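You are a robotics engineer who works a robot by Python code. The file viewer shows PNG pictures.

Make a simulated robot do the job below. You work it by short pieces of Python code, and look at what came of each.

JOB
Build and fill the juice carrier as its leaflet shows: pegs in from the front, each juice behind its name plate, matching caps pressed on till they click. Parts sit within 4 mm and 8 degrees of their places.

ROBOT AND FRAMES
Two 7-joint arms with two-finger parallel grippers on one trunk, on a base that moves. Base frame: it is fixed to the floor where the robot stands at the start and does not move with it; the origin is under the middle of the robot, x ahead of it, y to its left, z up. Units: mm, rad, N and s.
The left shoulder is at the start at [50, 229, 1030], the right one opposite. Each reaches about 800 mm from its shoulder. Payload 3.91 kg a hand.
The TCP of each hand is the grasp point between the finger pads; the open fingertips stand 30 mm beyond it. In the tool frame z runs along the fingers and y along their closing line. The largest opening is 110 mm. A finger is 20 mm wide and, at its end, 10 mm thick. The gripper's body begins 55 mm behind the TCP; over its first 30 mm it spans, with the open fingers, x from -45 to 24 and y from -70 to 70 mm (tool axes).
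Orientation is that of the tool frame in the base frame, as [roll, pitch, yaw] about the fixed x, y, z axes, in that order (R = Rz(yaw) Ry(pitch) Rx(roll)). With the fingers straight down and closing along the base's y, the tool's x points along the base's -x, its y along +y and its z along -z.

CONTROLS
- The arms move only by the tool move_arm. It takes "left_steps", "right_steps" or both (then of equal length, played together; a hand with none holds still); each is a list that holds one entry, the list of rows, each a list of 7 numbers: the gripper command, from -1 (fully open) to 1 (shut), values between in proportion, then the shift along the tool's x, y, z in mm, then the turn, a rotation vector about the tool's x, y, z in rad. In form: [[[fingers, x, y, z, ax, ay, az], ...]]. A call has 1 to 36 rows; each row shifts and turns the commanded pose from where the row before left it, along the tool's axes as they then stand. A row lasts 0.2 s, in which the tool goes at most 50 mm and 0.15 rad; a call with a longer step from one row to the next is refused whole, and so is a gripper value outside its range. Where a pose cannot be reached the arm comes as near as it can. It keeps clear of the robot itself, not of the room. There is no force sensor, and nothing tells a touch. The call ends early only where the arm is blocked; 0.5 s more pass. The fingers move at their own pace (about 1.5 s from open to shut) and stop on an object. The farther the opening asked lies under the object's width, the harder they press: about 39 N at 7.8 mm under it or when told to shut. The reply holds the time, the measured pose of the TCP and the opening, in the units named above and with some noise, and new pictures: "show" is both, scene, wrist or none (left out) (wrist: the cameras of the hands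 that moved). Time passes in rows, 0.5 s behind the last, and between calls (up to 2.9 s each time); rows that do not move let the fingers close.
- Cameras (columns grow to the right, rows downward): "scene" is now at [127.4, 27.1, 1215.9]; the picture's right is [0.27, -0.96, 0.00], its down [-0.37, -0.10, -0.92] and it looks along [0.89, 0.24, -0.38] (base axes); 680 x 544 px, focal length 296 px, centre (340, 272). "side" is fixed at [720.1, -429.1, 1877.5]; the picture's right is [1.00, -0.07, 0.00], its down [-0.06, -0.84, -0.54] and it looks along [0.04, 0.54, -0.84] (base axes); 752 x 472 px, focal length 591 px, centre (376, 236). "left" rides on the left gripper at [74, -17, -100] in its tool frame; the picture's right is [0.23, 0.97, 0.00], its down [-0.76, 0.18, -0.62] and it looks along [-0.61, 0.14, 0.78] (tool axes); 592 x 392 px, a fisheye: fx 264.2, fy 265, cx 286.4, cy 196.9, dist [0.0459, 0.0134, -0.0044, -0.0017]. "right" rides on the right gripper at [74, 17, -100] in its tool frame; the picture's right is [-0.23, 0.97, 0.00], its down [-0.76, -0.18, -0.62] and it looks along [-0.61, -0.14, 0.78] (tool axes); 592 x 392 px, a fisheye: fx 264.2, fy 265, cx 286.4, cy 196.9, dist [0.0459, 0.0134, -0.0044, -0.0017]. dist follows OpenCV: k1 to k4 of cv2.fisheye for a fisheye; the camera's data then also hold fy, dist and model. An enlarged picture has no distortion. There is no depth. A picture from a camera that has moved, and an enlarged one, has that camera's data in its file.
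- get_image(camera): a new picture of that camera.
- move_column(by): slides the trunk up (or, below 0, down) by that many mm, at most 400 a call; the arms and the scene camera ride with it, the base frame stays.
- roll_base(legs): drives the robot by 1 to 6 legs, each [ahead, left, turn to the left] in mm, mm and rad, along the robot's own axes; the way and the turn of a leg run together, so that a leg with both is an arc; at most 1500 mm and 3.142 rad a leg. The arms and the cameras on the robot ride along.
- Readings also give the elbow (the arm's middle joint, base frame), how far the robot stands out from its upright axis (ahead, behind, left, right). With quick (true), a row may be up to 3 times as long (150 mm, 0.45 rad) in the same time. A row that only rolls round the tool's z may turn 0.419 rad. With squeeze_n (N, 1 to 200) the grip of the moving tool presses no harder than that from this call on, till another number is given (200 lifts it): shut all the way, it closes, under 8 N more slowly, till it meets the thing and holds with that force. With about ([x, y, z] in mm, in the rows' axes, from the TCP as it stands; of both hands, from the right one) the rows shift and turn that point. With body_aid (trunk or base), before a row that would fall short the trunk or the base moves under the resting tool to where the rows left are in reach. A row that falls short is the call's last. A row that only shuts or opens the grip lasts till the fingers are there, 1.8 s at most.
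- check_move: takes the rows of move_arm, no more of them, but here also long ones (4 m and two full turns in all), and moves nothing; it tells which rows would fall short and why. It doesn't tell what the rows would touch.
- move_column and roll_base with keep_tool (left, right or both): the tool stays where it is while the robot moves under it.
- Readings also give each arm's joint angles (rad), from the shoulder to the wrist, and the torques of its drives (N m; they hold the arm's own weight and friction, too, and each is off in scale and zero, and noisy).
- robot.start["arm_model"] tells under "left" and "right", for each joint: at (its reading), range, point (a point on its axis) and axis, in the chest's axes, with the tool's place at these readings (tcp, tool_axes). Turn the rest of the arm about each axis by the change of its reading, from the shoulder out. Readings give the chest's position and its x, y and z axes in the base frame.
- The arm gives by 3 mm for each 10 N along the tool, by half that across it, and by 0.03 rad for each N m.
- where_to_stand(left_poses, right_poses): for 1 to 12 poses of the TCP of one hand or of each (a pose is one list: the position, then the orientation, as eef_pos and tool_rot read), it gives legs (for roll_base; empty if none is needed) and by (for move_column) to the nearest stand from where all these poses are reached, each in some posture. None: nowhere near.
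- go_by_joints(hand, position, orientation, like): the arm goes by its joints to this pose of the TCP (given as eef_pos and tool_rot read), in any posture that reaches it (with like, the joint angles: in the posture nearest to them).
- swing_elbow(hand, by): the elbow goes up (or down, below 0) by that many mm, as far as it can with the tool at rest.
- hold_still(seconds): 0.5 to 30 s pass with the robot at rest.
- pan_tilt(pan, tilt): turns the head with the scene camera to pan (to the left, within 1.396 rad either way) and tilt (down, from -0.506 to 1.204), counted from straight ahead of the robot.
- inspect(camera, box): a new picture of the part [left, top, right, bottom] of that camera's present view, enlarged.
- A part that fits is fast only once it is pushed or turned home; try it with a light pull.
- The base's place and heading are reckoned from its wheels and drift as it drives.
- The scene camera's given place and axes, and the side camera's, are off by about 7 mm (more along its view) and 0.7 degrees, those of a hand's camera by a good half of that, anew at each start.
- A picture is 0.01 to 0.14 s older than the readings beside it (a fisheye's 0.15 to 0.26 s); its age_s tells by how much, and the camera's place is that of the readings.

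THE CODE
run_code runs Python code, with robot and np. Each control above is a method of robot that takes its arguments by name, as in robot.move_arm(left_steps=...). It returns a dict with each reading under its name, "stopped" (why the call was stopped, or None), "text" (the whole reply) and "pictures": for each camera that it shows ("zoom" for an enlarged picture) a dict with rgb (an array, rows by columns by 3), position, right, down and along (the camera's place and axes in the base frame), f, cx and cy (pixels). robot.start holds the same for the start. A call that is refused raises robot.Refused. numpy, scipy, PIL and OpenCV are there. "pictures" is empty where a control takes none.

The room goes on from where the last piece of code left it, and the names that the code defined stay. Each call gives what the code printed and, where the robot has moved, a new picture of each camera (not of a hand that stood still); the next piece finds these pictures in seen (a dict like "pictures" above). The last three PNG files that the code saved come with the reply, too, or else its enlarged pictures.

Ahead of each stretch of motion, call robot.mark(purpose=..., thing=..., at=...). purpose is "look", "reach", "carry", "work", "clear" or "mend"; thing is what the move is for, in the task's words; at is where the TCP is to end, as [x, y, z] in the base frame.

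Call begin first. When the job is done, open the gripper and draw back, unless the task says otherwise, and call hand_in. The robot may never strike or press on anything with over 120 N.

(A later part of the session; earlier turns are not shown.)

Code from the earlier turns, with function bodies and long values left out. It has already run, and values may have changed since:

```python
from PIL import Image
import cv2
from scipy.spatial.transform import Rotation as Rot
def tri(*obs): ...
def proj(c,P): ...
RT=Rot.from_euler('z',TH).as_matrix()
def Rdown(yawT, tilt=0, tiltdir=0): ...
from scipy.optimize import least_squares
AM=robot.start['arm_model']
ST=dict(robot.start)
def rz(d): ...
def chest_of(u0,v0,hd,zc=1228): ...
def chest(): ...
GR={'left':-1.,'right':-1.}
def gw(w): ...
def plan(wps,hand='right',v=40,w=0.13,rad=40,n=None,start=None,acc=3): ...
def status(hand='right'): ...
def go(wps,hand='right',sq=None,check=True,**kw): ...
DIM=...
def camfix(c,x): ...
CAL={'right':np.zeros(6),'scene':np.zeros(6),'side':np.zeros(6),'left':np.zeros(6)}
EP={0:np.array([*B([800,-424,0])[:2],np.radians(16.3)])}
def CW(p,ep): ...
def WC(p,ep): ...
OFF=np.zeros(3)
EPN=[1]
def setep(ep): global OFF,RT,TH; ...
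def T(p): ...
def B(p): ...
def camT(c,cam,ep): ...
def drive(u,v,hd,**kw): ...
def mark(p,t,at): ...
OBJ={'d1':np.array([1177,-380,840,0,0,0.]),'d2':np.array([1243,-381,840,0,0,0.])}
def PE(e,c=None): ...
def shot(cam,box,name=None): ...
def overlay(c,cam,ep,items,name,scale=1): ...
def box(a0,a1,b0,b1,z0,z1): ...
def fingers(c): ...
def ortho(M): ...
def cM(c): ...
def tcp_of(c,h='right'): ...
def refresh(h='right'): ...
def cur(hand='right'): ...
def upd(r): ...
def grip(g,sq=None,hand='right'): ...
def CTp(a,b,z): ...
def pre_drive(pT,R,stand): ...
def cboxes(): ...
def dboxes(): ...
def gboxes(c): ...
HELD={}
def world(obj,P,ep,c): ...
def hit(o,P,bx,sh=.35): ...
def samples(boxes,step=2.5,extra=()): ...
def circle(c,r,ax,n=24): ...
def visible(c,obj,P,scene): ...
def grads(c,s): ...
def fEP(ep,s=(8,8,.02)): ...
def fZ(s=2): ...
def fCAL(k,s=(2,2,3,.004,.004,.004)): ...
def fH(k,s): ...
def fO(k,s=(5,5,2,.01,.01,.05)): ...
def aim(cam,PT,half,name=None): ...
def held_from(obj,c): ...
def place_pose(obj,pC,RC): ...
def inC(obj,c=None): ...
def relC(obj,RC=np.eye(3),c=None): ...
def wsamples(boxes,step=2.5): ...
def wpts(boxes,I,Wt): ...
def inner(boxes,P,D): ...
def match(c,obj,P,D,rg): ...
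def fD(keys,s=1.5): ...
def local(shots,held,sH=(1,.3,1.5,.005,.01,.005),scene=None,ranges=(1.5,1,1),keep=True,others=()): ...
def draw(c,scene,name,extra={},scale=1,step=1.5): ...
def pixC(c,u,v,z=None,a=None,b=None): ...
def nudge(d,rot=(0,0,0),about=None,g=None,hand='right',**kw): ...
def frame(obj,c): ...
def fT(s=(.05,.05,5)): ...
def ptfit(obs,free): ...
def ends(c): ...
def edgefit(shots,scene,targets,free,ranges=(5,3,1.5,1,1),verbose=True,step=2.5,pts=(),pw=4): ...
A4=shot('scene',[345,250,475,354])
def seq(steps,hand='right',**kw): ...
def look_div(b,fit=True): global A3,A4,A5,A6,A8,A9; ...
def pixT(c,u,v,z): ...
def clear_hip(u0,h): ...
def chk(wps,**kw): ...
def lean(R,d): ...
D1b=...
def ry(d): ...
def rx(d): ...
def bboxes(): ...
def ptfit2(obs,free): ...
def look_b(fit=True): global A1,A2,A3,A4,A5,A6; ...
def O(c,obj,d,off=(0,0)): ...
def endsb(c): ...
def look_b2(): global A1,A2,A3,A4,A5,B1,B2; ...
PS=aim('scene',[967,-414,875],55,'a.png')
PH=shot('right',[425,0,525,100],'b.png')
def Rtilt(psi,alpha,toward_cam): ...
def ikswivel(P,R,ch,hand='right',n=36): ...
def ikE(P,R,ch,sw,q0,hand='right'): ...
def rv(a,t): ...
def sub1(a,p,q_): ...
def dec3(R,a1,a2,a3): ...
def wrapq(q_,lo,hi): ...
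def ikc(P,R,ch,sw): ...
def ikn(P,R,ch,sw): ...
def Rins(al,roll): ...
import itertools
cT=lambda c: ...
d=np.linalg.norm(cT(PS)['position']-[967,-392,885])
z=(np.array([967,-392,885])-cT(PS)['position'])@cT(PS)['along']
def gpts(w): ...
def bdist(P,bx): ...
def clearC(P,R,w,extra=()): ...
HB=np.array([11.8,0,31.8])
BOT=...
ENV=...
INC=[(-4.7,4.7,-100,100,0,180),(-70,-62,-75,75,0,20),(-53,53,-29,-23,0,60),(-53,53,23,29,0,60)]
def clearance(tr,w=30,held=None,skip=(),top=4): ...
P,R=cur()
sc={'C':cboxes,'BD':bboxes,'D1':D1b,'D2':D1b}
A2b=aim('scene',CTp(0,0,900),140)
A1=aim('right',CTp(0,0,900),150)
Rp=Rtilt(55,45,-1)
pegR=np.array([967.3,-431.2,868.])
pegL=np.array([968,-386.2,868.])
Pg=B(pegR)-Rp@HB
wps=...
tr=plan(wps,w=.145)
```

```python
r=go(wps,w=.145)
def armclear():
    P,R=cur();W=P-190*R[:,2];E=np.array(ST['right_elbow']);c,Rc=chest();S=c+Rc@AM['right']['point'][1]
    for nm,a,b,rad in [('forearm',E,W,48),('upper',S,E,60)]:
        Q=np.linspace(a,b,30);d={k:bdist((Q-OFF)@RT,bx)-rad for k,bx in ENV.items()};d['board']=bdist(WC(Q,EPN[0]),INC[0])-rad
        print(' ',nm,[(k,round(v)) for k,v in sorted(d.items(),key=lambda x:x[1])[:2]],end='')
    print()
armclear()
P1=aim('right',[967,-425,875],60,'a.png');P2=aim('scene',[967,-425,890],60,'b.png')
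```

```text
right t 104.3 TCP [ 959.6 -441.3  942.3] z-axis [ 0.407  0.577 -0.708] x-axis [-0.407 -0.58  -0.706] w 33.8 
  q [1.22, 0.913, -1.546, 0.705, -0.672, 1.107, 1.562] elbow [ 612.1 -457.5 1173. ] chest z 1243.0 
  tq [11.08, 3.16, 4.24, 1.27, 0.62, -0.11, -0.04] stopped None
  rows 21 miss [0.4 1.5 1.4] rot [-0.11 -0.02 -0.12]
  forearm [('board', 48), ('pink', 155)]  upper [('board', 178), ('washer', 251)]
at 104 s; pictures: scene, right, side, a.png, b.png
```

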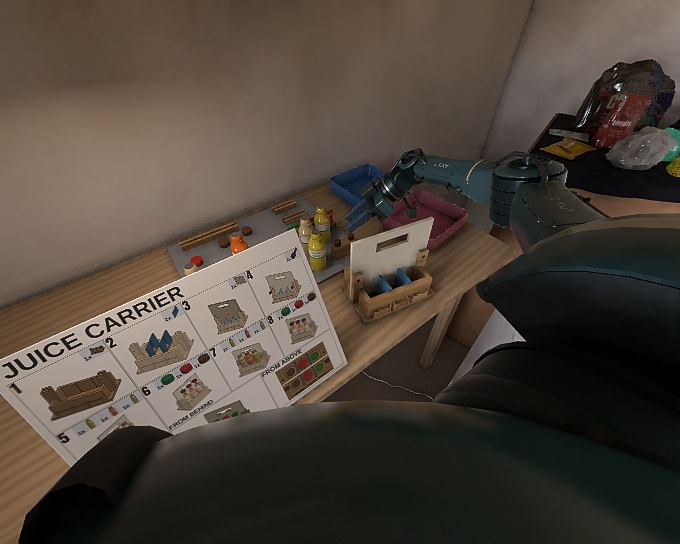

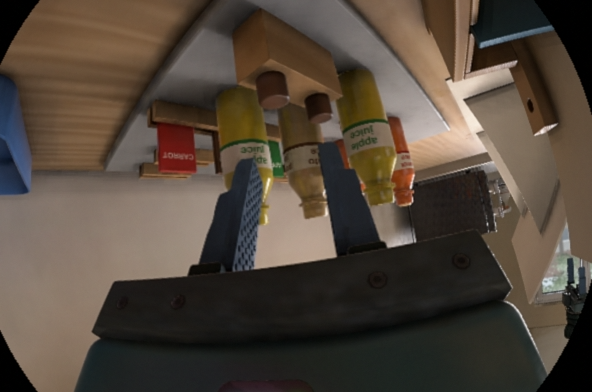

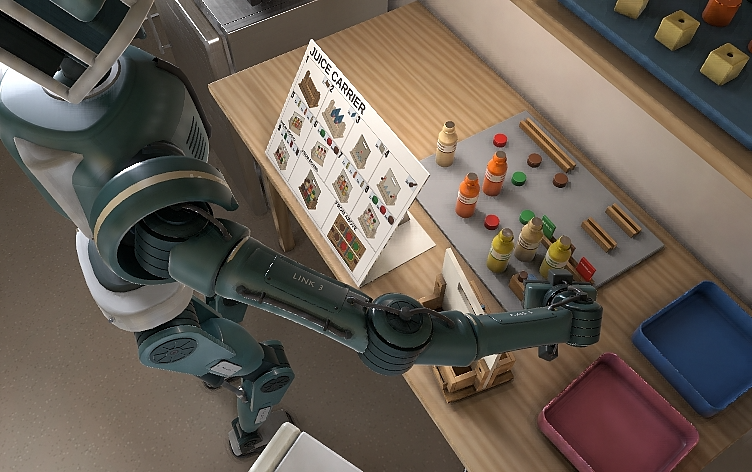

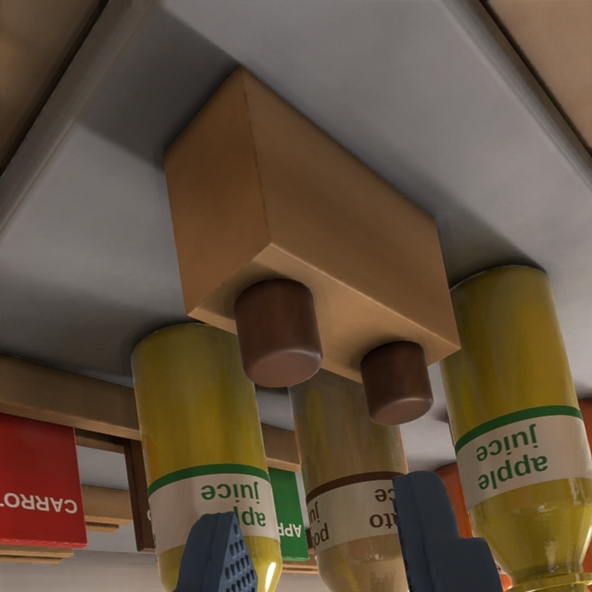

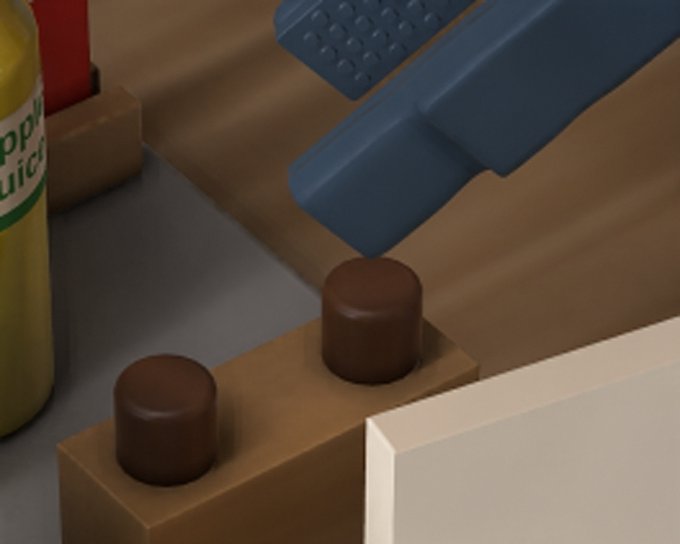

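```python
class Rev:
    """solid of revolution about z: prof() -> [(r,z),...] bottom to top; rings: indices of the profile that show as edges"""
    def __init__(s,prof,rings,sides=None): s.prof=prof;s.rings=rings;s.sides=sides
    def params(s,o,step):
        pr=np.array(s.prof(),float);I=[];Tt=[];PH=[];K=[];ro=np.hypot(o[0],o[1]);ph0=np.arctan2(o[1],o[0])
        for i in range(len(pr)-1):
            (r0,z0),(r1,z1)=pr[i],pr[i+1];L=np.hypot(r1-r0,z1-z0)
            if abs(z1-z0)<1.5 or (s.sides is not None and i not in s.sides): continue
            cs=(r0+(o[2]-z0)*(r1-r0)/(z1-z0))/ro
            if abs(cs)>=1: continue
            n=max(1,int(L/step))
            for sg in (1,-1):
                for t in (np.arange(n)+.5)/n: I.append(i);Tt.append(t);PH.append(ph0+sg*np.arccos(cs));K.append(0)
        for i in s.rings:
            n=max(12,int(2*np.pi*pr[i][0]/step))
            for p in np.arange(n)*2*np.pi/n: I.append(min(i,len(pr)-2));Tt.append(0. if i<len(pr)-1 else 1.);PH.append(p);K.append(1)
        return np.array(I),np.array(Tt),np.array(PH),np.array(K)
    def pts(s,par):
        I,Tt,PH,K=par;pr=np.array(s.prof(),float);a=pr[I]*(1-Tt[:,None])+pr[I+1]*Tt[:,None];d=pr[I+1]-pr[I];d/=np.linalg.norm(d,axis=1)[:,None]
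        c,sn=np.cos(PH),np.sin(PH);return np.c_[a[:,0]*c,a[:,0]*sn,a[:,1]],np.where(K[:,None]==1,np.c_[-sn,c,0*c],np.c_[d[:,0]*c,d[:,0]*sn,d[:,1]])
    def hit(s,o,P,sh):
        pr=np.array(s.prof(),float);d=o-P;d/=np.linalg.norm(d,axis=1)[:,None];cen=np.array([0,0,pr[:,1].mean()]);Rr=np.hypot(pr[:,0].max(),np.ptp(pr[:,1]))
        t0=((cen-P)*d).sum(1);near=np.linalg.norm(P+d*t0[:,None]-cen,axis=1)<Rr;out=np.zeros(len(P),bool)
        if near.any():
            ts=t0[near,None]+np.arange(-Rr,Rr,.8)[None,:];Q=P[near,None]+d[near,None]*ts[...,None]
            out[near]=((ts>.2)&(Q[...,2]>pr[0,1]+sh)&(Q[...,2]<pr[-1,1]-sh)&(np.hypot(Q[...,0],Q[...,1])<np.interp(Q[...,2],pr[:,1]+np.arange(len(pr))*1e-6,pr[:,0])-sh)).any(1)
        return out
def gboxes(c):
    w=c['w']/2;return [(-10,10,w+.8,w+10.5,8,30),(-10,10,-w-10.5,-w-.8,8,30),(-11,11,w+.8,w+16,-60,8),(-11,11,-w-16,-w-.8,-60,8),(-25,25,-68,68,-120,-54),(-46,-24,-30,30,-125,-70),(58,98,-2,40,-135,-92) if c['cam']!='right' else (0,0,0,0,-200,-200),(-42,42,-42,42,-240,-120)]
def shp(v): return v() if callable(v) else v
def visible(c,obj,P,scene):
    cc=camfix(c,CAL[c['cam']]);W=world(obj,P,c['ep'],c);uv=proj(cc,W);h,w=c['rgb'].shape[:2]
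    ok=(uv[:,0]>8)&(uv[:,0]<w-8)&(uv[:,1]>8)&(uv[:,1]<h-8)&((W-cc['position'])@cc['along']>5)
    for ob,bxs in list(scene.items())+[('tool',gboxes(c))]:
        R,t=frame(ob,c);o=(cc['position']-t)@R;Q=(W-t)@R
        if isinstance(bxs,Rev): ok[ok]=~bxs.hit(o,Q[ok],.3 if ob==obj else -.6) if ok.any() else False
        else:
            for bx in bxs: ok&=~hit(o,Q,bx,.35 if ob==obj else -.6)
    return ok
def objpts(c,obj,fb,scn,step):
    """visible edge points: returns function giving them, the points and their directions"""
    if isinstance(fb,Rev):
        R,t=frame(obj,c);o=(camfix(c,CAL[c['cam']])['position']-t)@R;par=fb.params(o,step);P,D=fb.pts(par);ok=visible(c,obj,P,scn)
        par=tuple(a[ok] for a in par);return (lambda g: (lambda: fb.pts(tuple(a[g] for a in par))[0])),P[ok],D[ok]
    I,Wt,D=wsamples(scn[obj],step);P=wpts(scn[obj],I,Wt);ok=inner(scn[obj],P,D);ok[ok]=visible(c,obj,P[ok],scn);I,Wt=I[ok],Wt[ok]
    return (lambda g:(lambda: wpts(shp(fb),I[g],Wt[g]))),P[ok],D[ok]
def edgefit(shots,scene,targets,free,ranges=(5,3,1.5,1,1),verbose=True,step=2.5,pts=(),pw=4):
    x0=np.concatenate([np.atleast_1d(g()) for g,s,sg in free]).astype(float);sig=np.concatenate([np.atleast_1d(sg) for g,s,sg in free]).astype(float)
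    def setx(x):
        i=0
        for g,s,sg in free: n=len(np.atleast_1d(sg));s(x[i:i+n].copy());i+=n
    x=x0.copy()
    for rg in ranges:
        M=[]
        for c in shots:
            S_=c.get('scene',scene);scn={k:shp(v) for k,v in S_.items()}
            for obj in targets:
                if obj not in scn: continue
                fn,P,D=objpts(c,obj,S_[obj],scn,step/4 if isinstance(S_[obj],Rev) else step if obj in('C','BD') else step/2.5)
                if len(P)<4: continue
                g,tg,n,k,wt=match(c,obj,P,D,rg)
                if g.sum()>2: M.append((c,obj,fn(g),tg[g],n[g],k[g],wt[g]))
        def f(x,det=False):
            setx(x);r=[]
            for c,obj,fn,tg,n,k,wt in M:
                e=((proj(camfix(c,CAL[c['cam']]),world(obj,fn(),c['ep'],c))-tg)*n).sum(1)
                if det: r.append(e/k);continue
                e=e/np.hypot(.8,max(.3,rg/3)*k);r.append(np.sqrt(wt)*np.sign(e)*np.sqrt(np.log1p(e*e)))
            if det: return r
            for c,o,p,uv in pts: r.append((proj(camfix(c,CAL[c['cam']]),world(o,np.array([PE(p) if isinstance(p,str) else p],float),c['ep'],c))[0]-uv)*pw/1.5)
            return np.concatenate(r+[pw*(x-x0)/sig])
        x=least_squares(f,x,x_scale=sig,max_nfev=12).x;setx(x)
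    if verbose: print('  ',[(m[0]['cam'],m[1],len(e),round(float(np.median(np.abs(e))),2)) for m,e in zip(M,f(x,True))])
    setep(EPN[0]);return x-x0
def draw(c,scene,name=None,step=1.5,only=None):
    im=c['rgb'].copy();cc=camfix(c,CAL[c['cam']]);scn={k:shp(v) for k,v in scene.items()}
    for obj,col in zip(scene,[(0,255,0),(255,255,0),(255,0,255),(0,255,255),(255,255,255),(255,0,0)]*6):
        if only and obj not in only: continue
        fn,P,D=objpts(c,obj,scene[obj],scn,step)
        for u,v in proj(cc,world(obj,P,c['ep'],c)) if len(P) else []: cv2.circle(im,(int(u*16),int(v*16)),13,col,-1,cv2.LINE_AA,4)
    if name: Image.fromarray(im).save(name)
    return im
DIM.update(pr=9.,ph=17.5,pinr=4.,pinl=36.,kx=15.,ky=37.,kz=36.)
# peg frame: origin under the head, z toward the head's top
PEGH=Rev(lambda:[(DIM['pr'],0),(DIM['pr'],DIM['ph']-1.5),(DIM['pr']-.5,DIM['ph']-.5),(DIM['pr']-1.5,DIM['ph'])],[0,2])
OBJ['pR']=np.r_[pegR,0,0,0];OBJ['pL']=np.r_[pegL,0,0,0];OBJ['blk']=np.array([968,-409,868,0,0,-.01])
def blk(): return [(-DIM['kx'],DIM['kx'],-DIM['ky'],DIM['ky'],-DIM['kz'],0)]
sp_={'blk':blk,'pR':PEGH,'pL':PEGH,'BD':bboxes}
ptfit2(O(P1,'blk',{'-kx,-ky,0':(271,243),'kx,-ky,0':(188,314),'-kx,ky,0':(461,346),'-kx,-ky,-kz':(241,66)})+O(P2,'blk',{'-kx,ky,0':(148,527),'kx,ky,0':(59,447),'-kx,-ky,0':(479,371)})+O(P1,'pR',{'0,0,ph':(283,366)})+O(P2,'pR',{'0,0,ph':(372,286)})+O(P1,'pL',{'0,0,ph':(400,410)})+O(P2,'pL',{'0,0,ph':(166,386)}),[fO('blk',(5,5,3,.001,.001,.03)),fO('pR',(5,5,3,.001,.001,.001)),fO('pL',(5,5,3,.001,.001,.001)),fD(['kx','ky','kz'],2),fCAL('scene',(1,1,1,.002,.002,.002))])
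edgefit([P1,P2],sp_,['blk','pR','pL'],[fO('blk',(2,2,2,.001,.001,.02)),fO('pR',(2,2,2,.005,.005,.001)),fO('pL',(2,2,2,.005,.005,.001)),fD(['kx','ky','kz','pr','ph'],1),fCAL('scene',(1,1,1,.002,.002,.002))],ranges=(1.5,1,.7))
print({k:OBJ[k] for k in ('blk','pR','pL')},{k:round(DIM[k],2) for k in ['kx','ky','kz','pr','ph']});draw(P1,sp_,'a.png',only=['blk','pR','pL']);_=draw(P2,sp_,'b.png',only=['blk','pR','pL'])
```

```text
res px [-0.1 -1.2  0.4 -1.4 -1.   1.1  1.2  0.2  0.8  2.7 -0.2 -1.3 -1.  -2.9 -0.7  1.4  0.4  1.2 -0.   0.1  0.   0.1]
   [('right', 'blk', 343, 0.09), ('right', 'pR', 121, 0.06), ('right', 'pL', 126, 0.11), ('scene', 'blk', 166, 0.11), ('scene', 'pR', 113, 0.08), ('scene', 'pL', 128, 0.09)]
{'blk': array([ 967.434, -410.107,  869.562,   -0.   ,   -0.   ,   -0.026]), 'pR': array([ 966.795, -432.572,  868.198,   -0.001,   -0.   ,   -0.   ]), 'pL': array([ 968.036, -387.486,  868.075,   -0.   ,    0.   ,    0.   ])} {'kx': 14.03, 'ky': 36.42, 'kz': 39.8, 'pr': 8.85, 'ph': 17.79}
at 104 s; pictures: a.png, b.png
```

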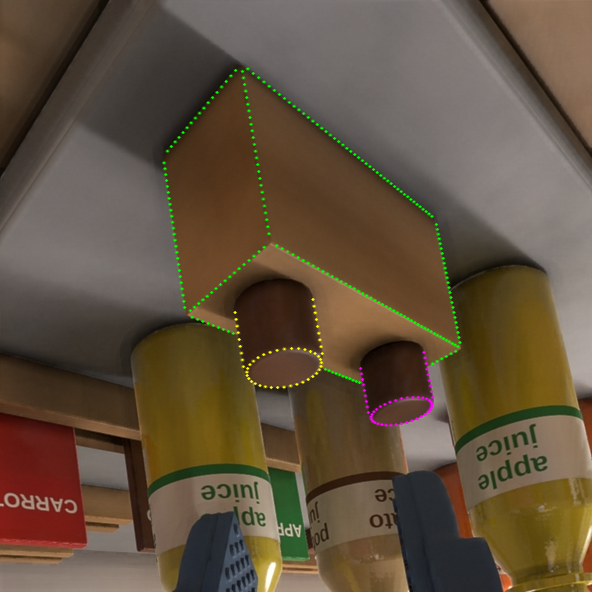

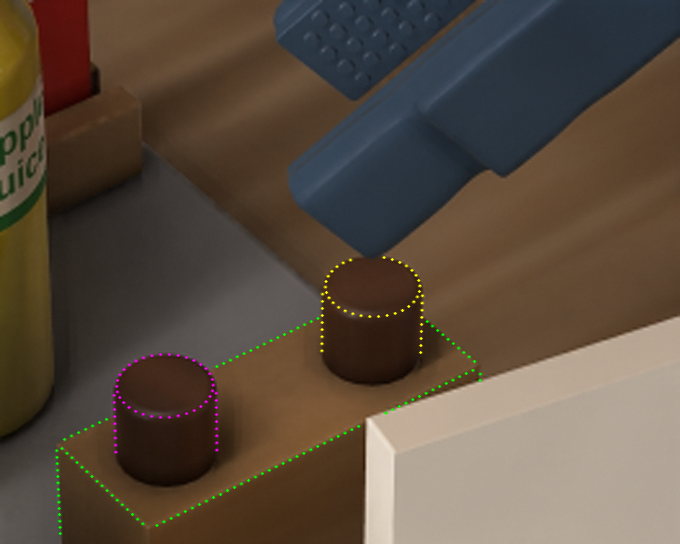

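```python
DIM['ph']=16.3
for k in ('pR','pL'): OBJ[k][2]=869.6;OBJ[k][3:]=0
HB=np.array([12.6,0,31.0])
r=upd(robot.swing_elbow(hand='right',by=35));status();armclear()
Pg=B(OBJ['pR'][:3])-Rp@HB
r=go([(Pg+[0,0,18],Rp,gw(32),8,15),(Pg,Rp,gw(28),0,8)]);armclear()
P1=aim('right',[967,-432,880],40,'a.png');P2=aim('scene',[967,-432,885],40,'b.png')
edgefit([P1,P2],sp_,['blk','pR'],[fEP(EPN[0],(2,2,.001)),fCAL('scene',(1,1,1,.002,.002,.002))],ranges=(2,1,.7));print(held_from('pR',P1))
```

```text
right t 105.6 TCP [ 959.7 -441.   942.5] z-axis [ 0.407  0.578 -0.707] x-axis [-0.405 -0.579 -0.707] w 33.8 
  q [1.429, 0.866, -2.126, 0.691, -0.185, 1.042, 1.398] elbow [ 633.2 -448.2 1209. ] chest z 1246.7 
  tq [11.06, 0.88, 3.56, -1.82, 0.64, -0.01, -0.15] stopped None
  forearm [('board', 57), ('pink', 155)]  upper [('board', 192), ('shelf', 262)]
right t 107.2 TCP [ 960.6 -445.9  899.9] z-axis [ 0.408  0.579 -0.707] x-axis [-0.405 -0.579 -0.708] w 28.7 
  q [1.262, 0.752, -2.056, 0.443, -0.12, 1.124, 1.309] elbow [ 646.5 -420.9 1165.3] chest z 1246.7 
  tq [10.11, 2.37, 2.04, -1.99, 0.41, -0.14, -0.17] stopped None
  rows 6 miss [ 1.2 -2.6 -0.5] rot [-0.01 -0.1  -0.07]
  forearm [('board', 20), ('pink', 112)]  upper [('board', 154), ('leaflet5', 225)]
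   [('right', 'blk', 209, 0.25), ('right', 'pR', 101, 0.17), ('scene', 'blk', 132, 0.07), ('scene', 'pR', 43, 0.15)]
[10.877  0.982 32.051  1.109 -2.133 -0.458]
at 107 s; pictures: scene, right, side, a.png, b.png
```

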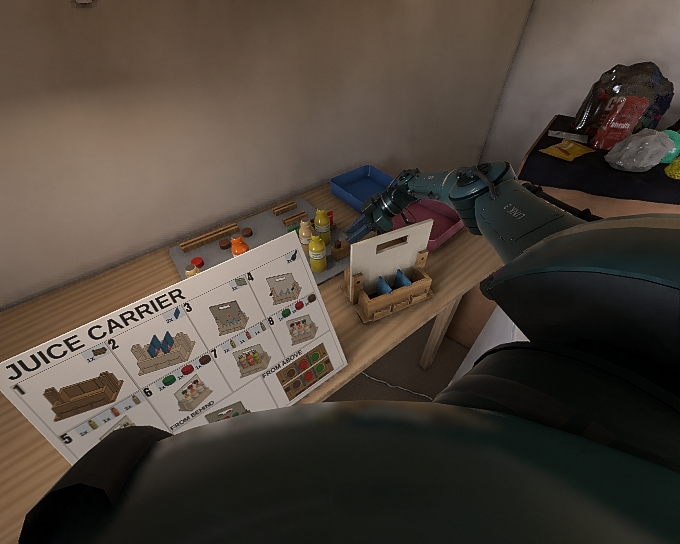

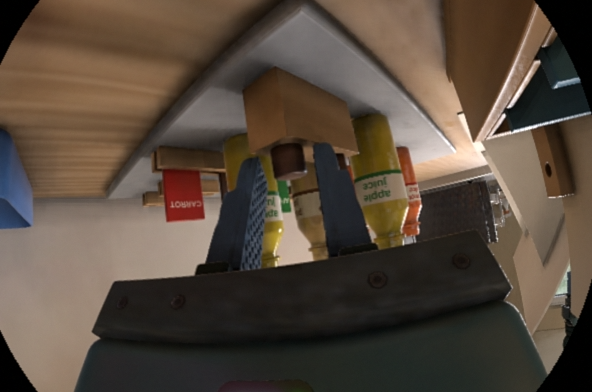

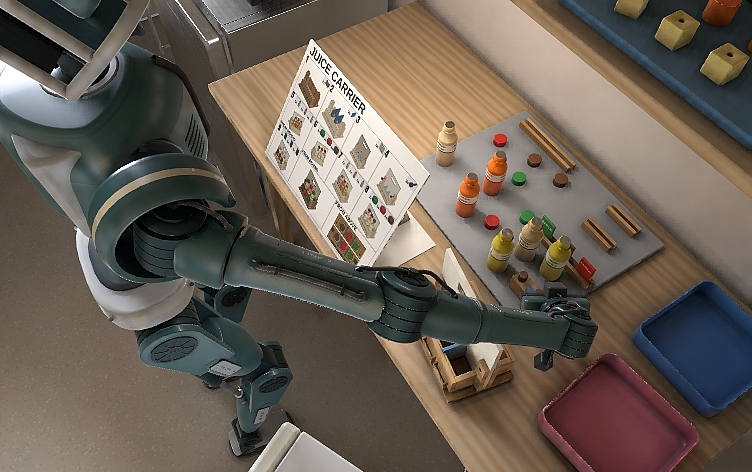

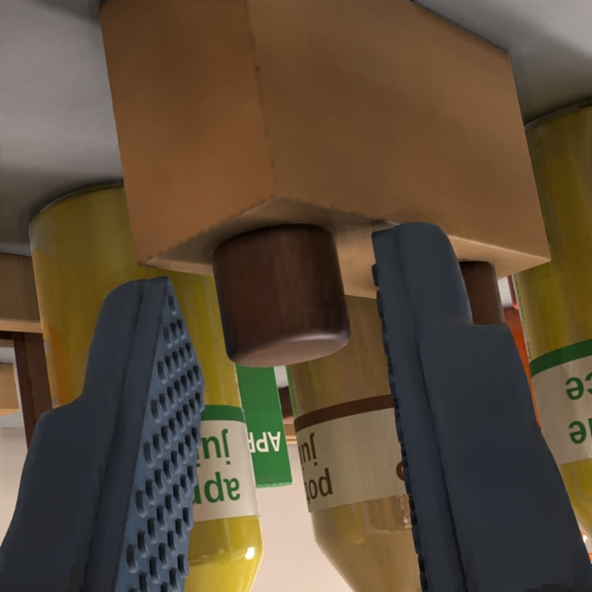

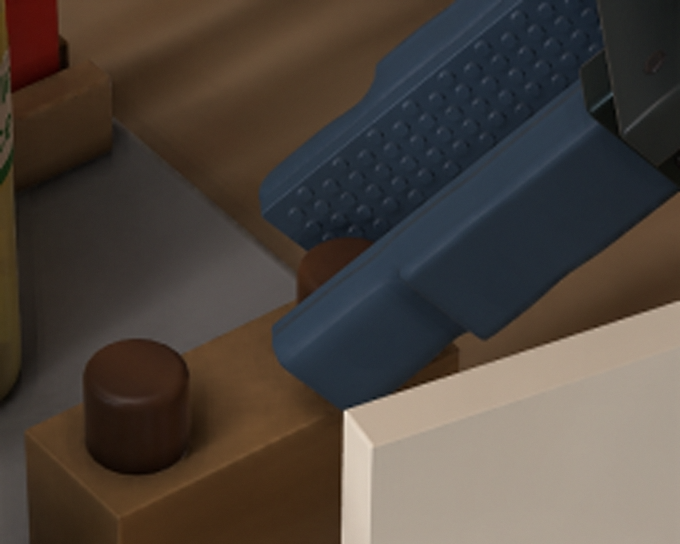

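```python
r=upd(robot.move_arm(right_steps=[[[gw(24),-.4,.9,.4,0,0,0],[1,0,0,0,0,0,0]]],squeeze_n=30));GR['right']=1;status()
HELD['hp']=np.r_[11.3,.1,31.6,Rot.from_matrix(ry(45+180)).as_rotvec()]
mark('carry','right peg',CTp(-40,-88,925))
P,R=cur();r=go([(P+[0,0,52],R,None)],v=14)
P1=shot('right',[225,70,345,200],'a.png');P2=aim('scene',[967,-432,912],42,'b.png');print(frame('hp',P1)[0][:,2])
```

```text
right t 108.2 TCP [ 957.8 -443.1  899.8] z-axis [ 0.408  0.578 -0.706] x-axis [-0.404 -0.58  -0.708] w 16.4 
  q [1.267, 0.757, -2.058, 0.461, -0.124, 1.114, 1.312] elbow [ 645.3 -422.7 1165.6] chest z 1247.1 
  tq [9.91, 1.62, 1.72, -0.61, 0.27, -0.22, -0.12] stopped None
right t 109.6 TCP [ 957.5 -443.4  952.3] z-axis [ 0.408  0.581 -0.704] x-axis [-0.405 -0.576 -0.71 ] w 16.0 
  q [1.442, 0.883, -2.103, 0.703, -0.216, 1.056, 1.419] elbow [ 626.8 -452.5 1211.3] chest z 1246.7 
  tq [11.29, 0.9, 3.44, -1.27, 0.54, 0.04, -0.09] stopped None
  rows 6 miss [-0.3 -0.4  0.5] rot [ 0.25  0.04 -0.06]
[-0.001 -0.004  1.   ]
at 110 s; pictures: scene, right, side, a.png, b.png
```

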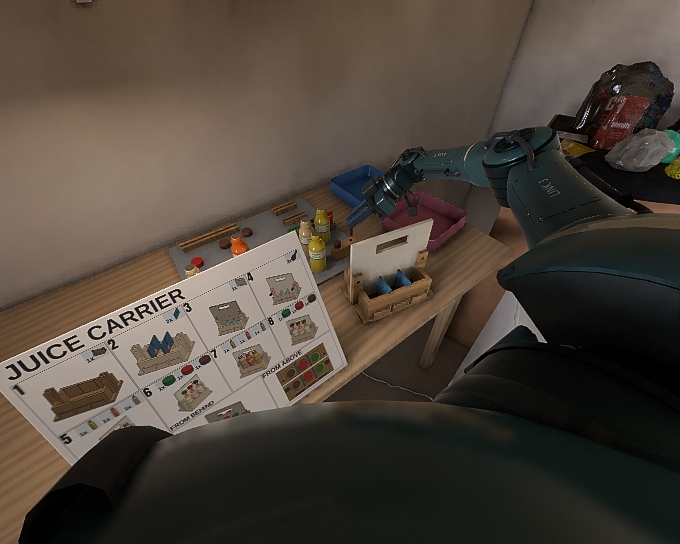

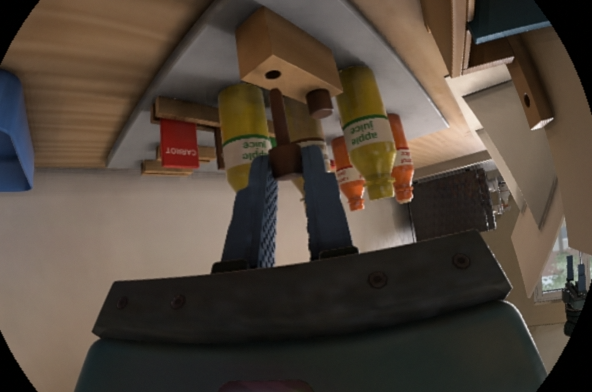

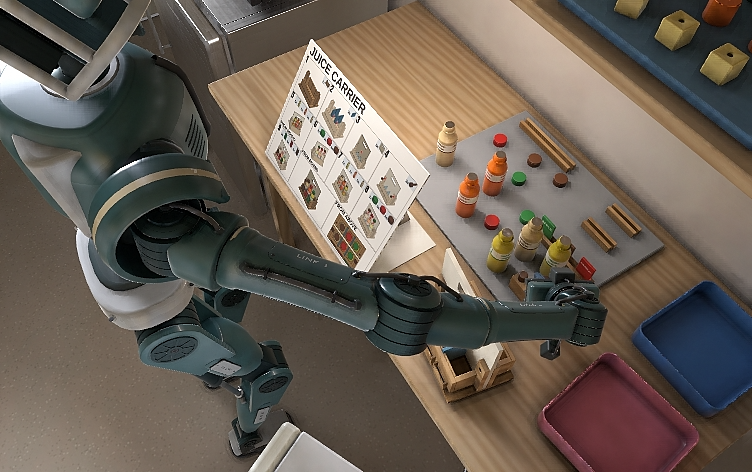

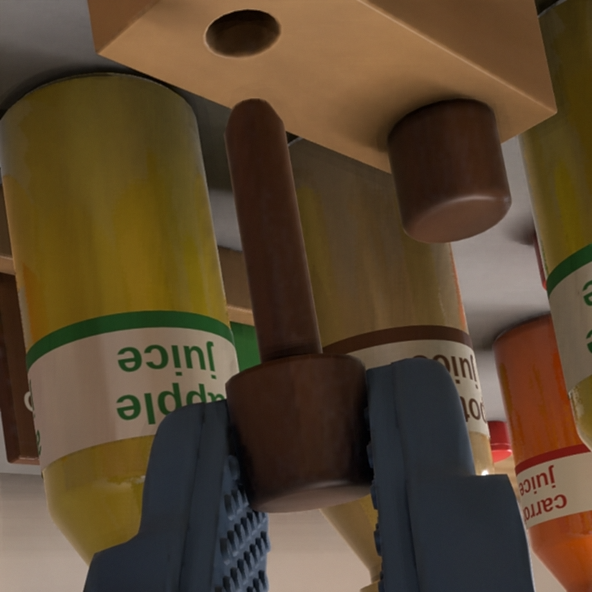

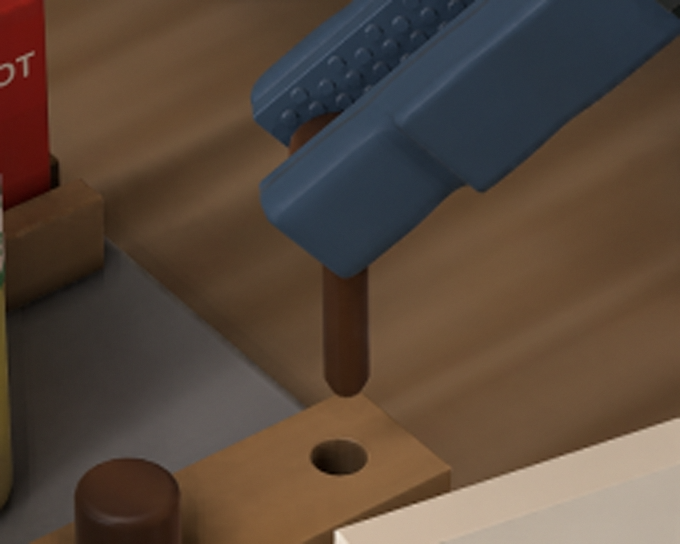

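```python
DIM.update(pinl=37.,pinc=2.5,pint=2.2)
PEG=Rev(lambda:[(DIM['pint'],-DIM['pinl']),(DIM['pinr'],-DIM['pinl']+DIM['pinc']),(DIM['pinr'],0),(DIM['pr'],0.01),(DIM['pr'],DIM['ph']-1.5),(DIM['pr']-.5,DIM['ph']-.5),(DIM['pr']-1.5,DIM['ph'])],[0,3,5],sides=[0,1,3])
s3={'hp':PEG,'blk':blk,'pL':PEGH}
edgefit([P1,P2],s3,['blk','pL'],[fEP(EPN[0],(2,2,.001)),fCAL('scene',(1,1,1,.002,.002,.002))],ranges=(2,1,.7))
ptfit2(O(P1,'hp',{'0,0,-pinl':(251,106),'0,0,0':(294,375)})+O(P2,'hp',{'0,0,-pinl':(346,389)}),[fH('hp',(1,.5,1,.03,.03,.03)),fD(['pinl'],2)])
print(edgefit([P1,P2],s3,['hp'],[fH('hp',(1,.5,1,.03,.03,.03)),fD(['pinl','pinr','pint','pinc'],.7)],ranges=(1,.7,.5)));print(HELD['hp'],{k:round(DIM[k],2) for k in ['pinl','pinr','pint','pinc']},Rot.from_rotvec(HELD['hp'][3:]).as_matrix()[:,2])
draw(P1,s3,'a.png');draw(P2,s3,'b.png')
def peg_pose(b,a_tip,roll,z=None):
    """TCP pose with the held peg's axis on the hole's axis, tip at carrier a=a_tip"""
    h=HELD['hp'];ax=-Rot.from_rotvec(h[3:]).as_matrix()[:,2];R=Rins(45,roll);A=CW(np.array([1.,0,0]),EPN[0])-CW(np.zeros(3),EPN[0])
    R=Rot.align_vectors([A],[R@ax])[0].as_matrix()@R
    return CW(np.array([a_tip-DIM['pinl'],b,z or DIM['zh']]),EPN[0])-R@h[:3],R
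def heldpts(obj,rev):
    pr=np.array(rev.prof());zz=np.linspace(pr[0,1],pr[-1,1],14);rr=np.interp(zz,pr[:,1],pr[:,0]);ph=np.arange(10)*np.pi/5
    P=np.array([[r*np.cos(p),r*np.sin(p),z] for r,z in zip(rr,zz) for p in ph]);h=HELD[obj];return P@Rot.from_rotvec(h[3:]).as_matrix().T+h[:3]
Ph,Rh=peg_pose(-87.9,-24,30);print(T(Ph),RT.T@Rh)
wps=[(B([935,-490,1060]),Rtilt(-285,25,-1),None,50),(B([800,-590,1085]),Rdown(-225,12,10),None,60),(B([690,-540,1000]),Rins(62,20)@np.eye(3),None,40),(Ph,Rh,None)]
tr=plan(wps,w=.14);clearance(tr,18,heldpts('hp',PEG),top=6);print(chk(wps,w=.14))
for p,R,g in tr[::2]:
    o=[ikn(p,R,chest(),sw) for sw in (70,100)];print(T(p),[None if x is None else (np.round(x[0],1).tolist(),round(x[2],2)) for x in o])
```

```text
[('right', 'blk', 6, 0.35), ('right', 'pL', 52, 0.34), ('scene', 'blk', 97, 0.09), ('scene', 'pL', 108, 0.12)]
res px [ 0.2 -0.6  0.1 -0.3 -0.6 -0.8]
   [('right', 'hp', 204, 0.11), ('scene', 'hp', 106, 0.13)]
[-0.273 -0.038 -0.203  0.002  0.003  0.004 -0.027 -0.13   0.173  0.024]
[10.7    0.025 30.401  0.005 -2.331  0.013] {'pinl': 36.69, 'pinr': 3.87, 'pint': 2.37, 'pinc': 2.52} [-0.725 -0.011 -0.689]
[ 696.  -489.2  920.6] [[ 0.64  -0.167  0.75 ]
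 [-0.479 -0.85   0.22 ]
 [ 0.601 -0.5   -0.624]]
  clear 21 [(('held', 'carrier'), 9, 19), (('tip+', 'carrier'), 18, 20), (('tip-', 'carrier'), 25, 20), (('held', 'block'), 28, 0), (('fing+', 'carrier'), 38, 20), (('fing-', 'carrier'), 43, 20)]
every row is in reach
[ 955.8 -447.8  962.2] [([1.0, 0.9, -0.9, 0.7, -1.2, 1.3, 1.7], 0.67), ([1.3, 0.9, -1.6, 0.7, -0.7, 1.2, 1.6], 0.67)]
[ 945.3 -469.1 1011.5] [([1.2, 0.9, -1.0, 0.6, -1.3, 1.5, 1.6], 0.51), ([1.5, 0.9, -1.7, 0.6, -0.8, 1.4, 1.5], 0.61)]
[ 923.7 -496.1 1054.2] [([1.4, 0.9, -1.1, 0.6, -1.5, 1.7, 1.5], 0.33), ([1.6, 0.9, -1.8, 0.6, -1.0, 1.5, 1.4], 0.48)]
[ 897.3 -517.9 1067. ] [([1.3, 1.0, -1.0, 0.8, -1.6, 1.7, 1.3], 0.31), ([1.7, 1.0, -1.8, 0.8, -1.1, 1.5, 1.2], 0.51)]
[ 865.3 -541.6 1072.9] [([1.2, 1.1, -0.9, 1.0, -1.6, 1.7, 1.1], 0.31), ([1.8, 1.2, -1.9, 1.0, -1.2, 1.4, 1.0], 0.56)]
[ 833.4 -564.1 1077.8] [([1.1, 1.2, -0.8, 1.2, -1.7, 1.7, 0.9], 0.33), ([2.0, 1.3, -2.1, 1.2, -1.3, 1.4, 0.8], 0.44)]
[ 802.1 -575.9 1074.5] [([0.6, 1.3, -0.4, 1.4, -1.8, 1.6, 0.6], 0.39), ([2.4, 1.4, -2.5, 1.4, -1.3, 1.3, 0.6], 0.04)]
[ 753.3 -568.8 1048.9] [([-0.4, 1.3, 0.6, 1.6, -1.7, 1.4, 0.4], 0.56), ([-2.2, 1.4, 2.0, 1.6, -1.3, 1.1, 0.4], -1.04)]
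[ 706.6 -546.1 1010.5] [([-0.7, 1.0, 0.9, 1.8, -1.6, 1.3, 0.1], 0.42), ([-1.6, 1.2, 1.4, 1.8, -1.3, 0.9, 0.0], -0.47)]
[ 693.5 -510.1  953.3] [([-0.8, 0.8, 0.8, 1.9, -1.6, 1.0, -0.1], 0.38), ([-1.3, 1.1, 0.9, 1.9, -1.2, 0.6, -0.2], -0.16)]
[ 696.  -489.2  920.6] [([-0.8, 0.7, 0.7, 1.8, -1.5, 0.8, -0.2], 0.4), ([-1.2, 1.0, 0.7, 1.8, -1.1, 0.4, -0.4], -0.0)]
at 110 s; pictures: scene, side, a.png, b.png
```

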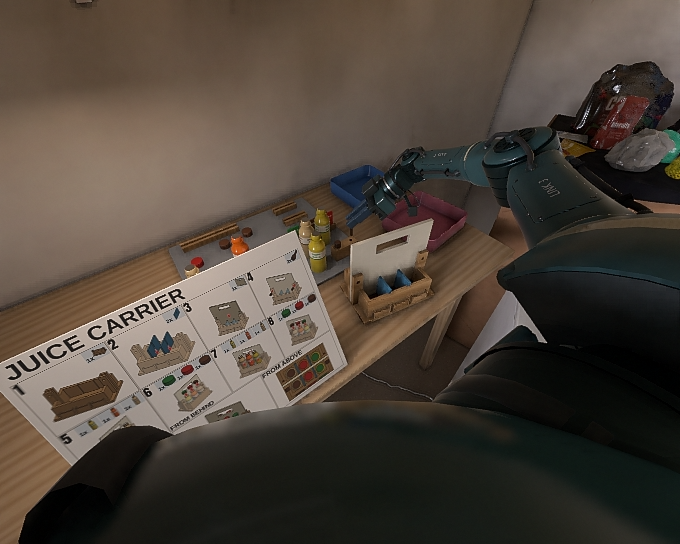

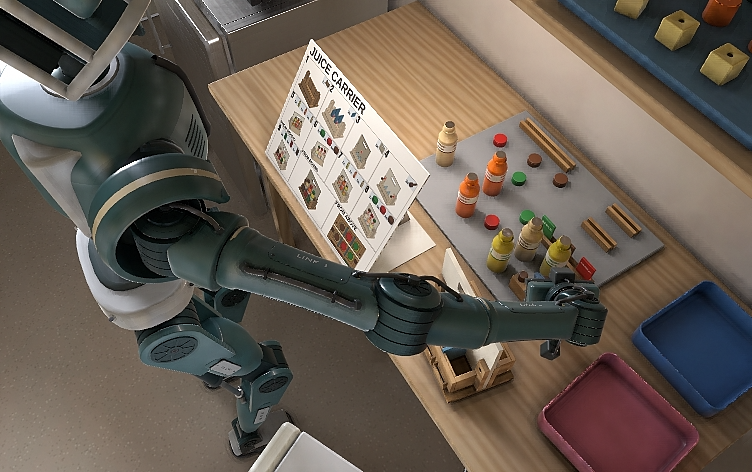

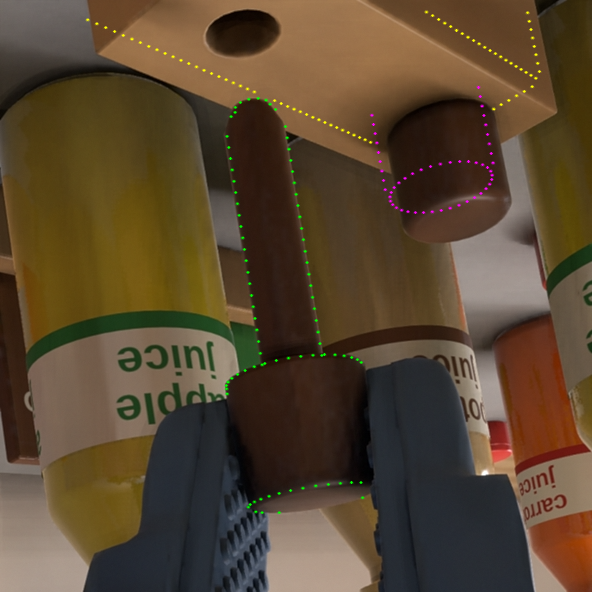

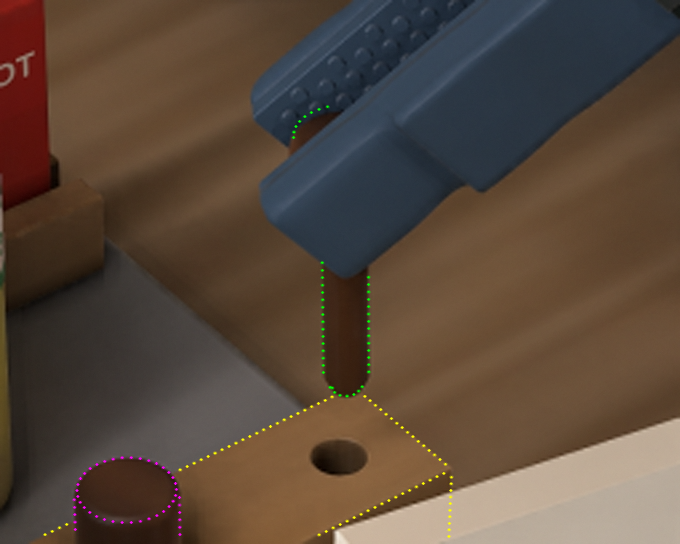

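```python
print(EP[EPN[0]],EP[EPN[0]-1],T(cur()[0]),CAL['scene'])
for n,o in dict(hole=[(cT(P1),243,33),(cT(P2),339,457)],pegLtop=[(cT(P1),459,217),(cT(P2),128,489)]).items(): print(n,*tri(*o))
A2b=aim('scene',CTp(0,0,900),140);A1=aim('right',[967,-410,860],70)
edgefit([A2b],sc,['C','BD'],[fEP(EPN[0],(3,3,.002))],ranges=(3,2,1));print(EP[EPN[0]])
for n,o in dict(hole=[(cT(P1),243,33),(cT(P2),339,457)],pegLtop=[(cT(P1),459,217),(cT(P2),128,489)]).items(): print(n,*tri(*o))
_=draw(A1,s3,'a.png');_=draw(A2b,dict(sc,blk=blk),'b.png')
```

```text
[908.024   2.529   0.274] [908.922   0.214   0.271] [ 957.8 -443.6  952.3] [  5.126   5.005 -18.991  -0.011  -0.011   0.005]
hole [ 965.207 -430.534  873.658] [1.4, 1.4]
pegLtop [ 965.776 -385.602  889.673] [1.4, 1.4]
   [('scene', 'C', 843, 0.27), ('scene', 'BD', 406, 0.19)]
[909.251   2.126   0.273]
hole [ 964.318 -429.461  873.658] [1.4, 1.4]
pegLtop [ 964.846 -384.529  889.673] [1.4, 1.4]
at 110 s; pictures: a.png, b.png
```

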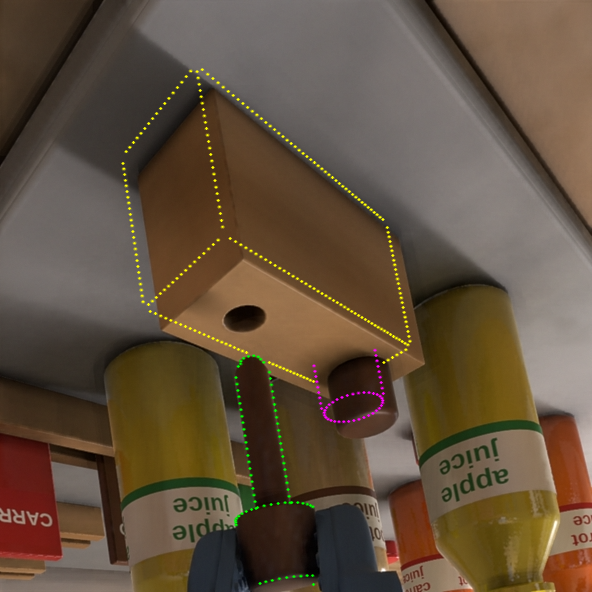

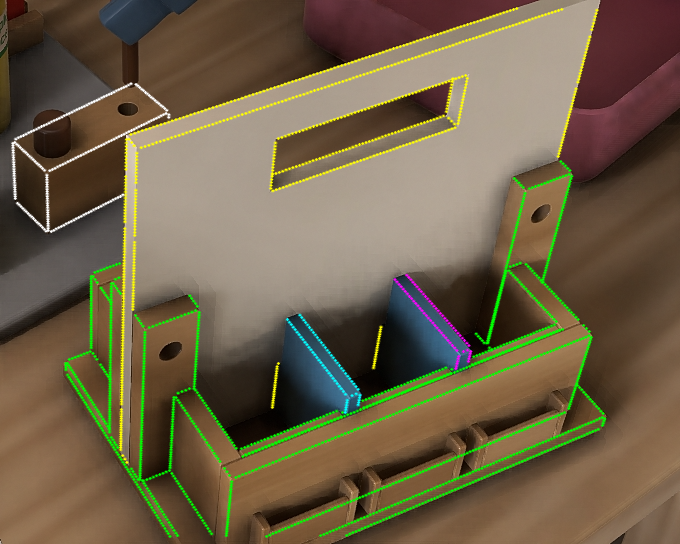

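```python
print(A1['age_s'],ST['clock'],cur()[0])
r=upd(robot.hold_still(seconds=0.5));print(ST['clock'],cur()[0])
A1=aim('right',[967,-410,860],70);_=draw(A1,s3,'a.png')
P1=shot('right',[225,70,345,200]);P2=aim('scene',[967,-432,912],42);_=draw(P2,s3,'b.png')
```

```text
0.197 109.6 [1059.032   47.781  952.32 ]
110.1 [1059.093   47.6    952.073]
at 110 s; pictures: scene, side, a.png, b.png
```

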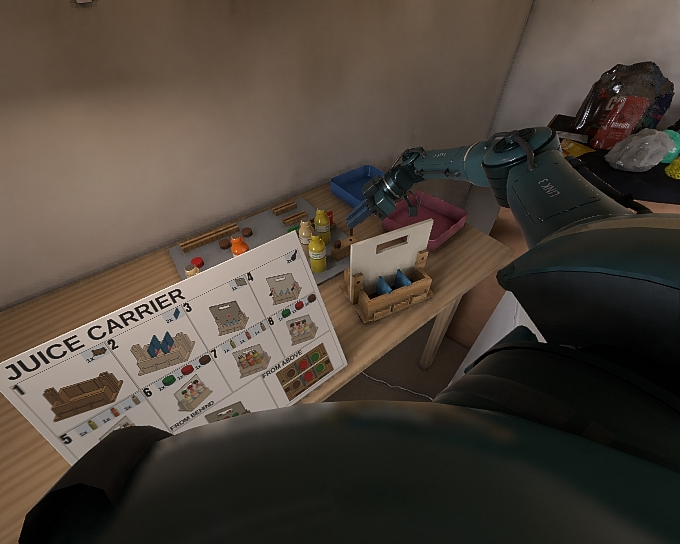

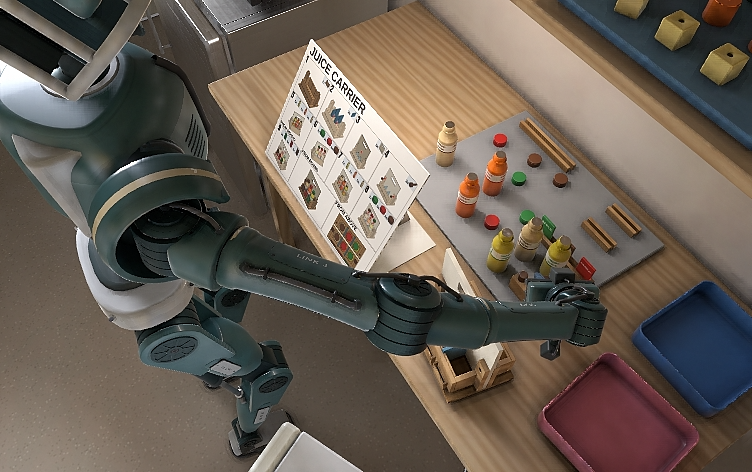

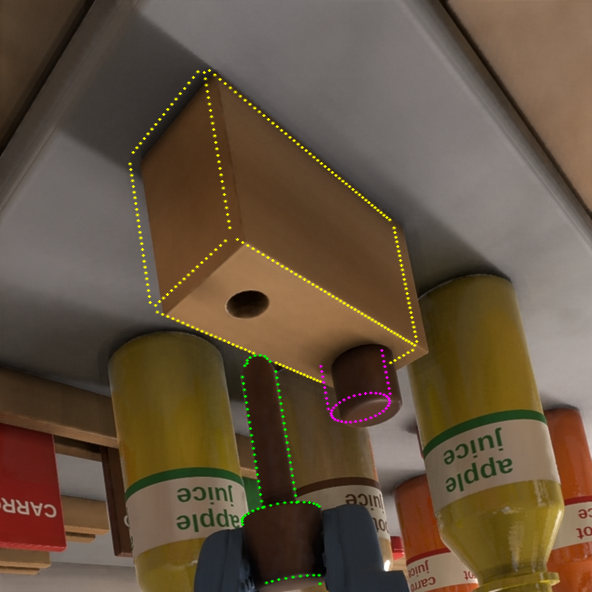

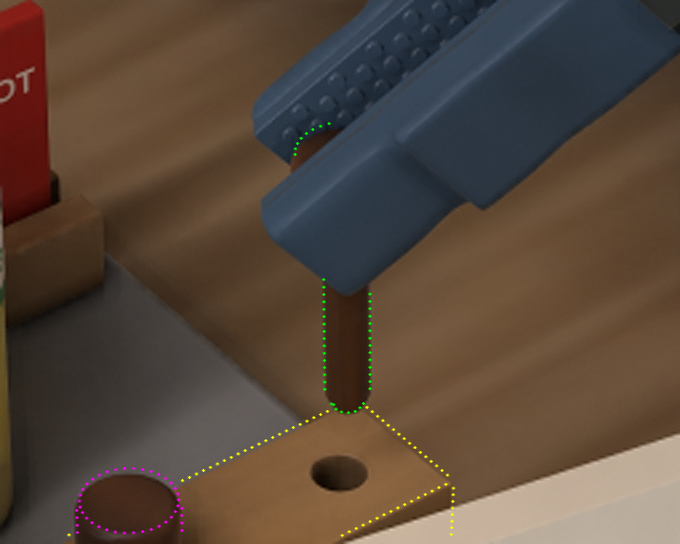

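```python
def settle(): upd(robot.hold_still(seconds=0.5))
print(edgefit([P1,P2],s3,['hp'],[fH('hp',(.7,.3,.7,.02,.02,.02))],ranges=(1,.7,.5)),HELD['hp'])
Ph,Rh=peg_pose(-87.9,-25,30)
wps=[(B([935,-490,1055]),Rtilt(-285,25,-1),None,50),(B([800,-580,1075]),Rdown(-225,12,10),None,60),(B([690,-530,1000]),Rins(62,20),None,40),(Ph,Rh,None,0,25)]
clearance(plan(wps,w=.14),18,heldpts('hp',PEG))
r=go(wps,w=.14);armclear();settle()
def look_peg(b):
    global Q1,Q2,Q3,Q4
    Q1=aim('right',CTp(-25,b,908),38,'a.png');Q2=aim('scene',CTp(-25,b,908),40,'b.png');Q3=aim('right',CTp(-20,b*.5,890),110);Q4=aim('scene',CTp(0,0,900),140)
look_peg(-88);sc={'C':cboxes,'BD':bboxes,'D1':D1b,'D2':D1b,'hp':PEG};_=draw(Q3,sc,'c.png')
```

```text
[('right', 'hp', 205, 0.12), ('scene', 'hp', 111, 0.1)]
[-0.021 -0.005  0.028  0.001  0.003  0.001] [10.679  0.02  30.429  0.006 -2.328  0.014]
  clear 22 [(('held', 'carrier'), 11, 21), (('tip+', 'carrier'), 19, 21), (('tip-', 'carrier'), 25, 21), (('held', 'block'), 27, 0)]
right t 115.1 TCP [ 694.2 -486.1  919.1] z-axis [ 0.745  0.222 -0.629] x-axis [ 0.645 -0.48   0.595] w 16.0 
  q [2.267, 2.327, -2.47, 1.862, -1.442, 0.705, -0.215] elbow [ 271.5 -437.9 1105. ] chest z 1245.1 
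  tq [-2.36, -6.41, 5.4, 5.03, 0.44, -0.54, -0.12] stopped None
  rows 22 miss [-0.8  3.  -1.6] rot [ 0.08  0.35 -0.12]
  forearm [('washer', 129), ('board', 180)]  upper [('washer', 183), ('leaflet4', 360)]
at 116 s; pictures: scene, right, side, a.png, b.png, c.png
```

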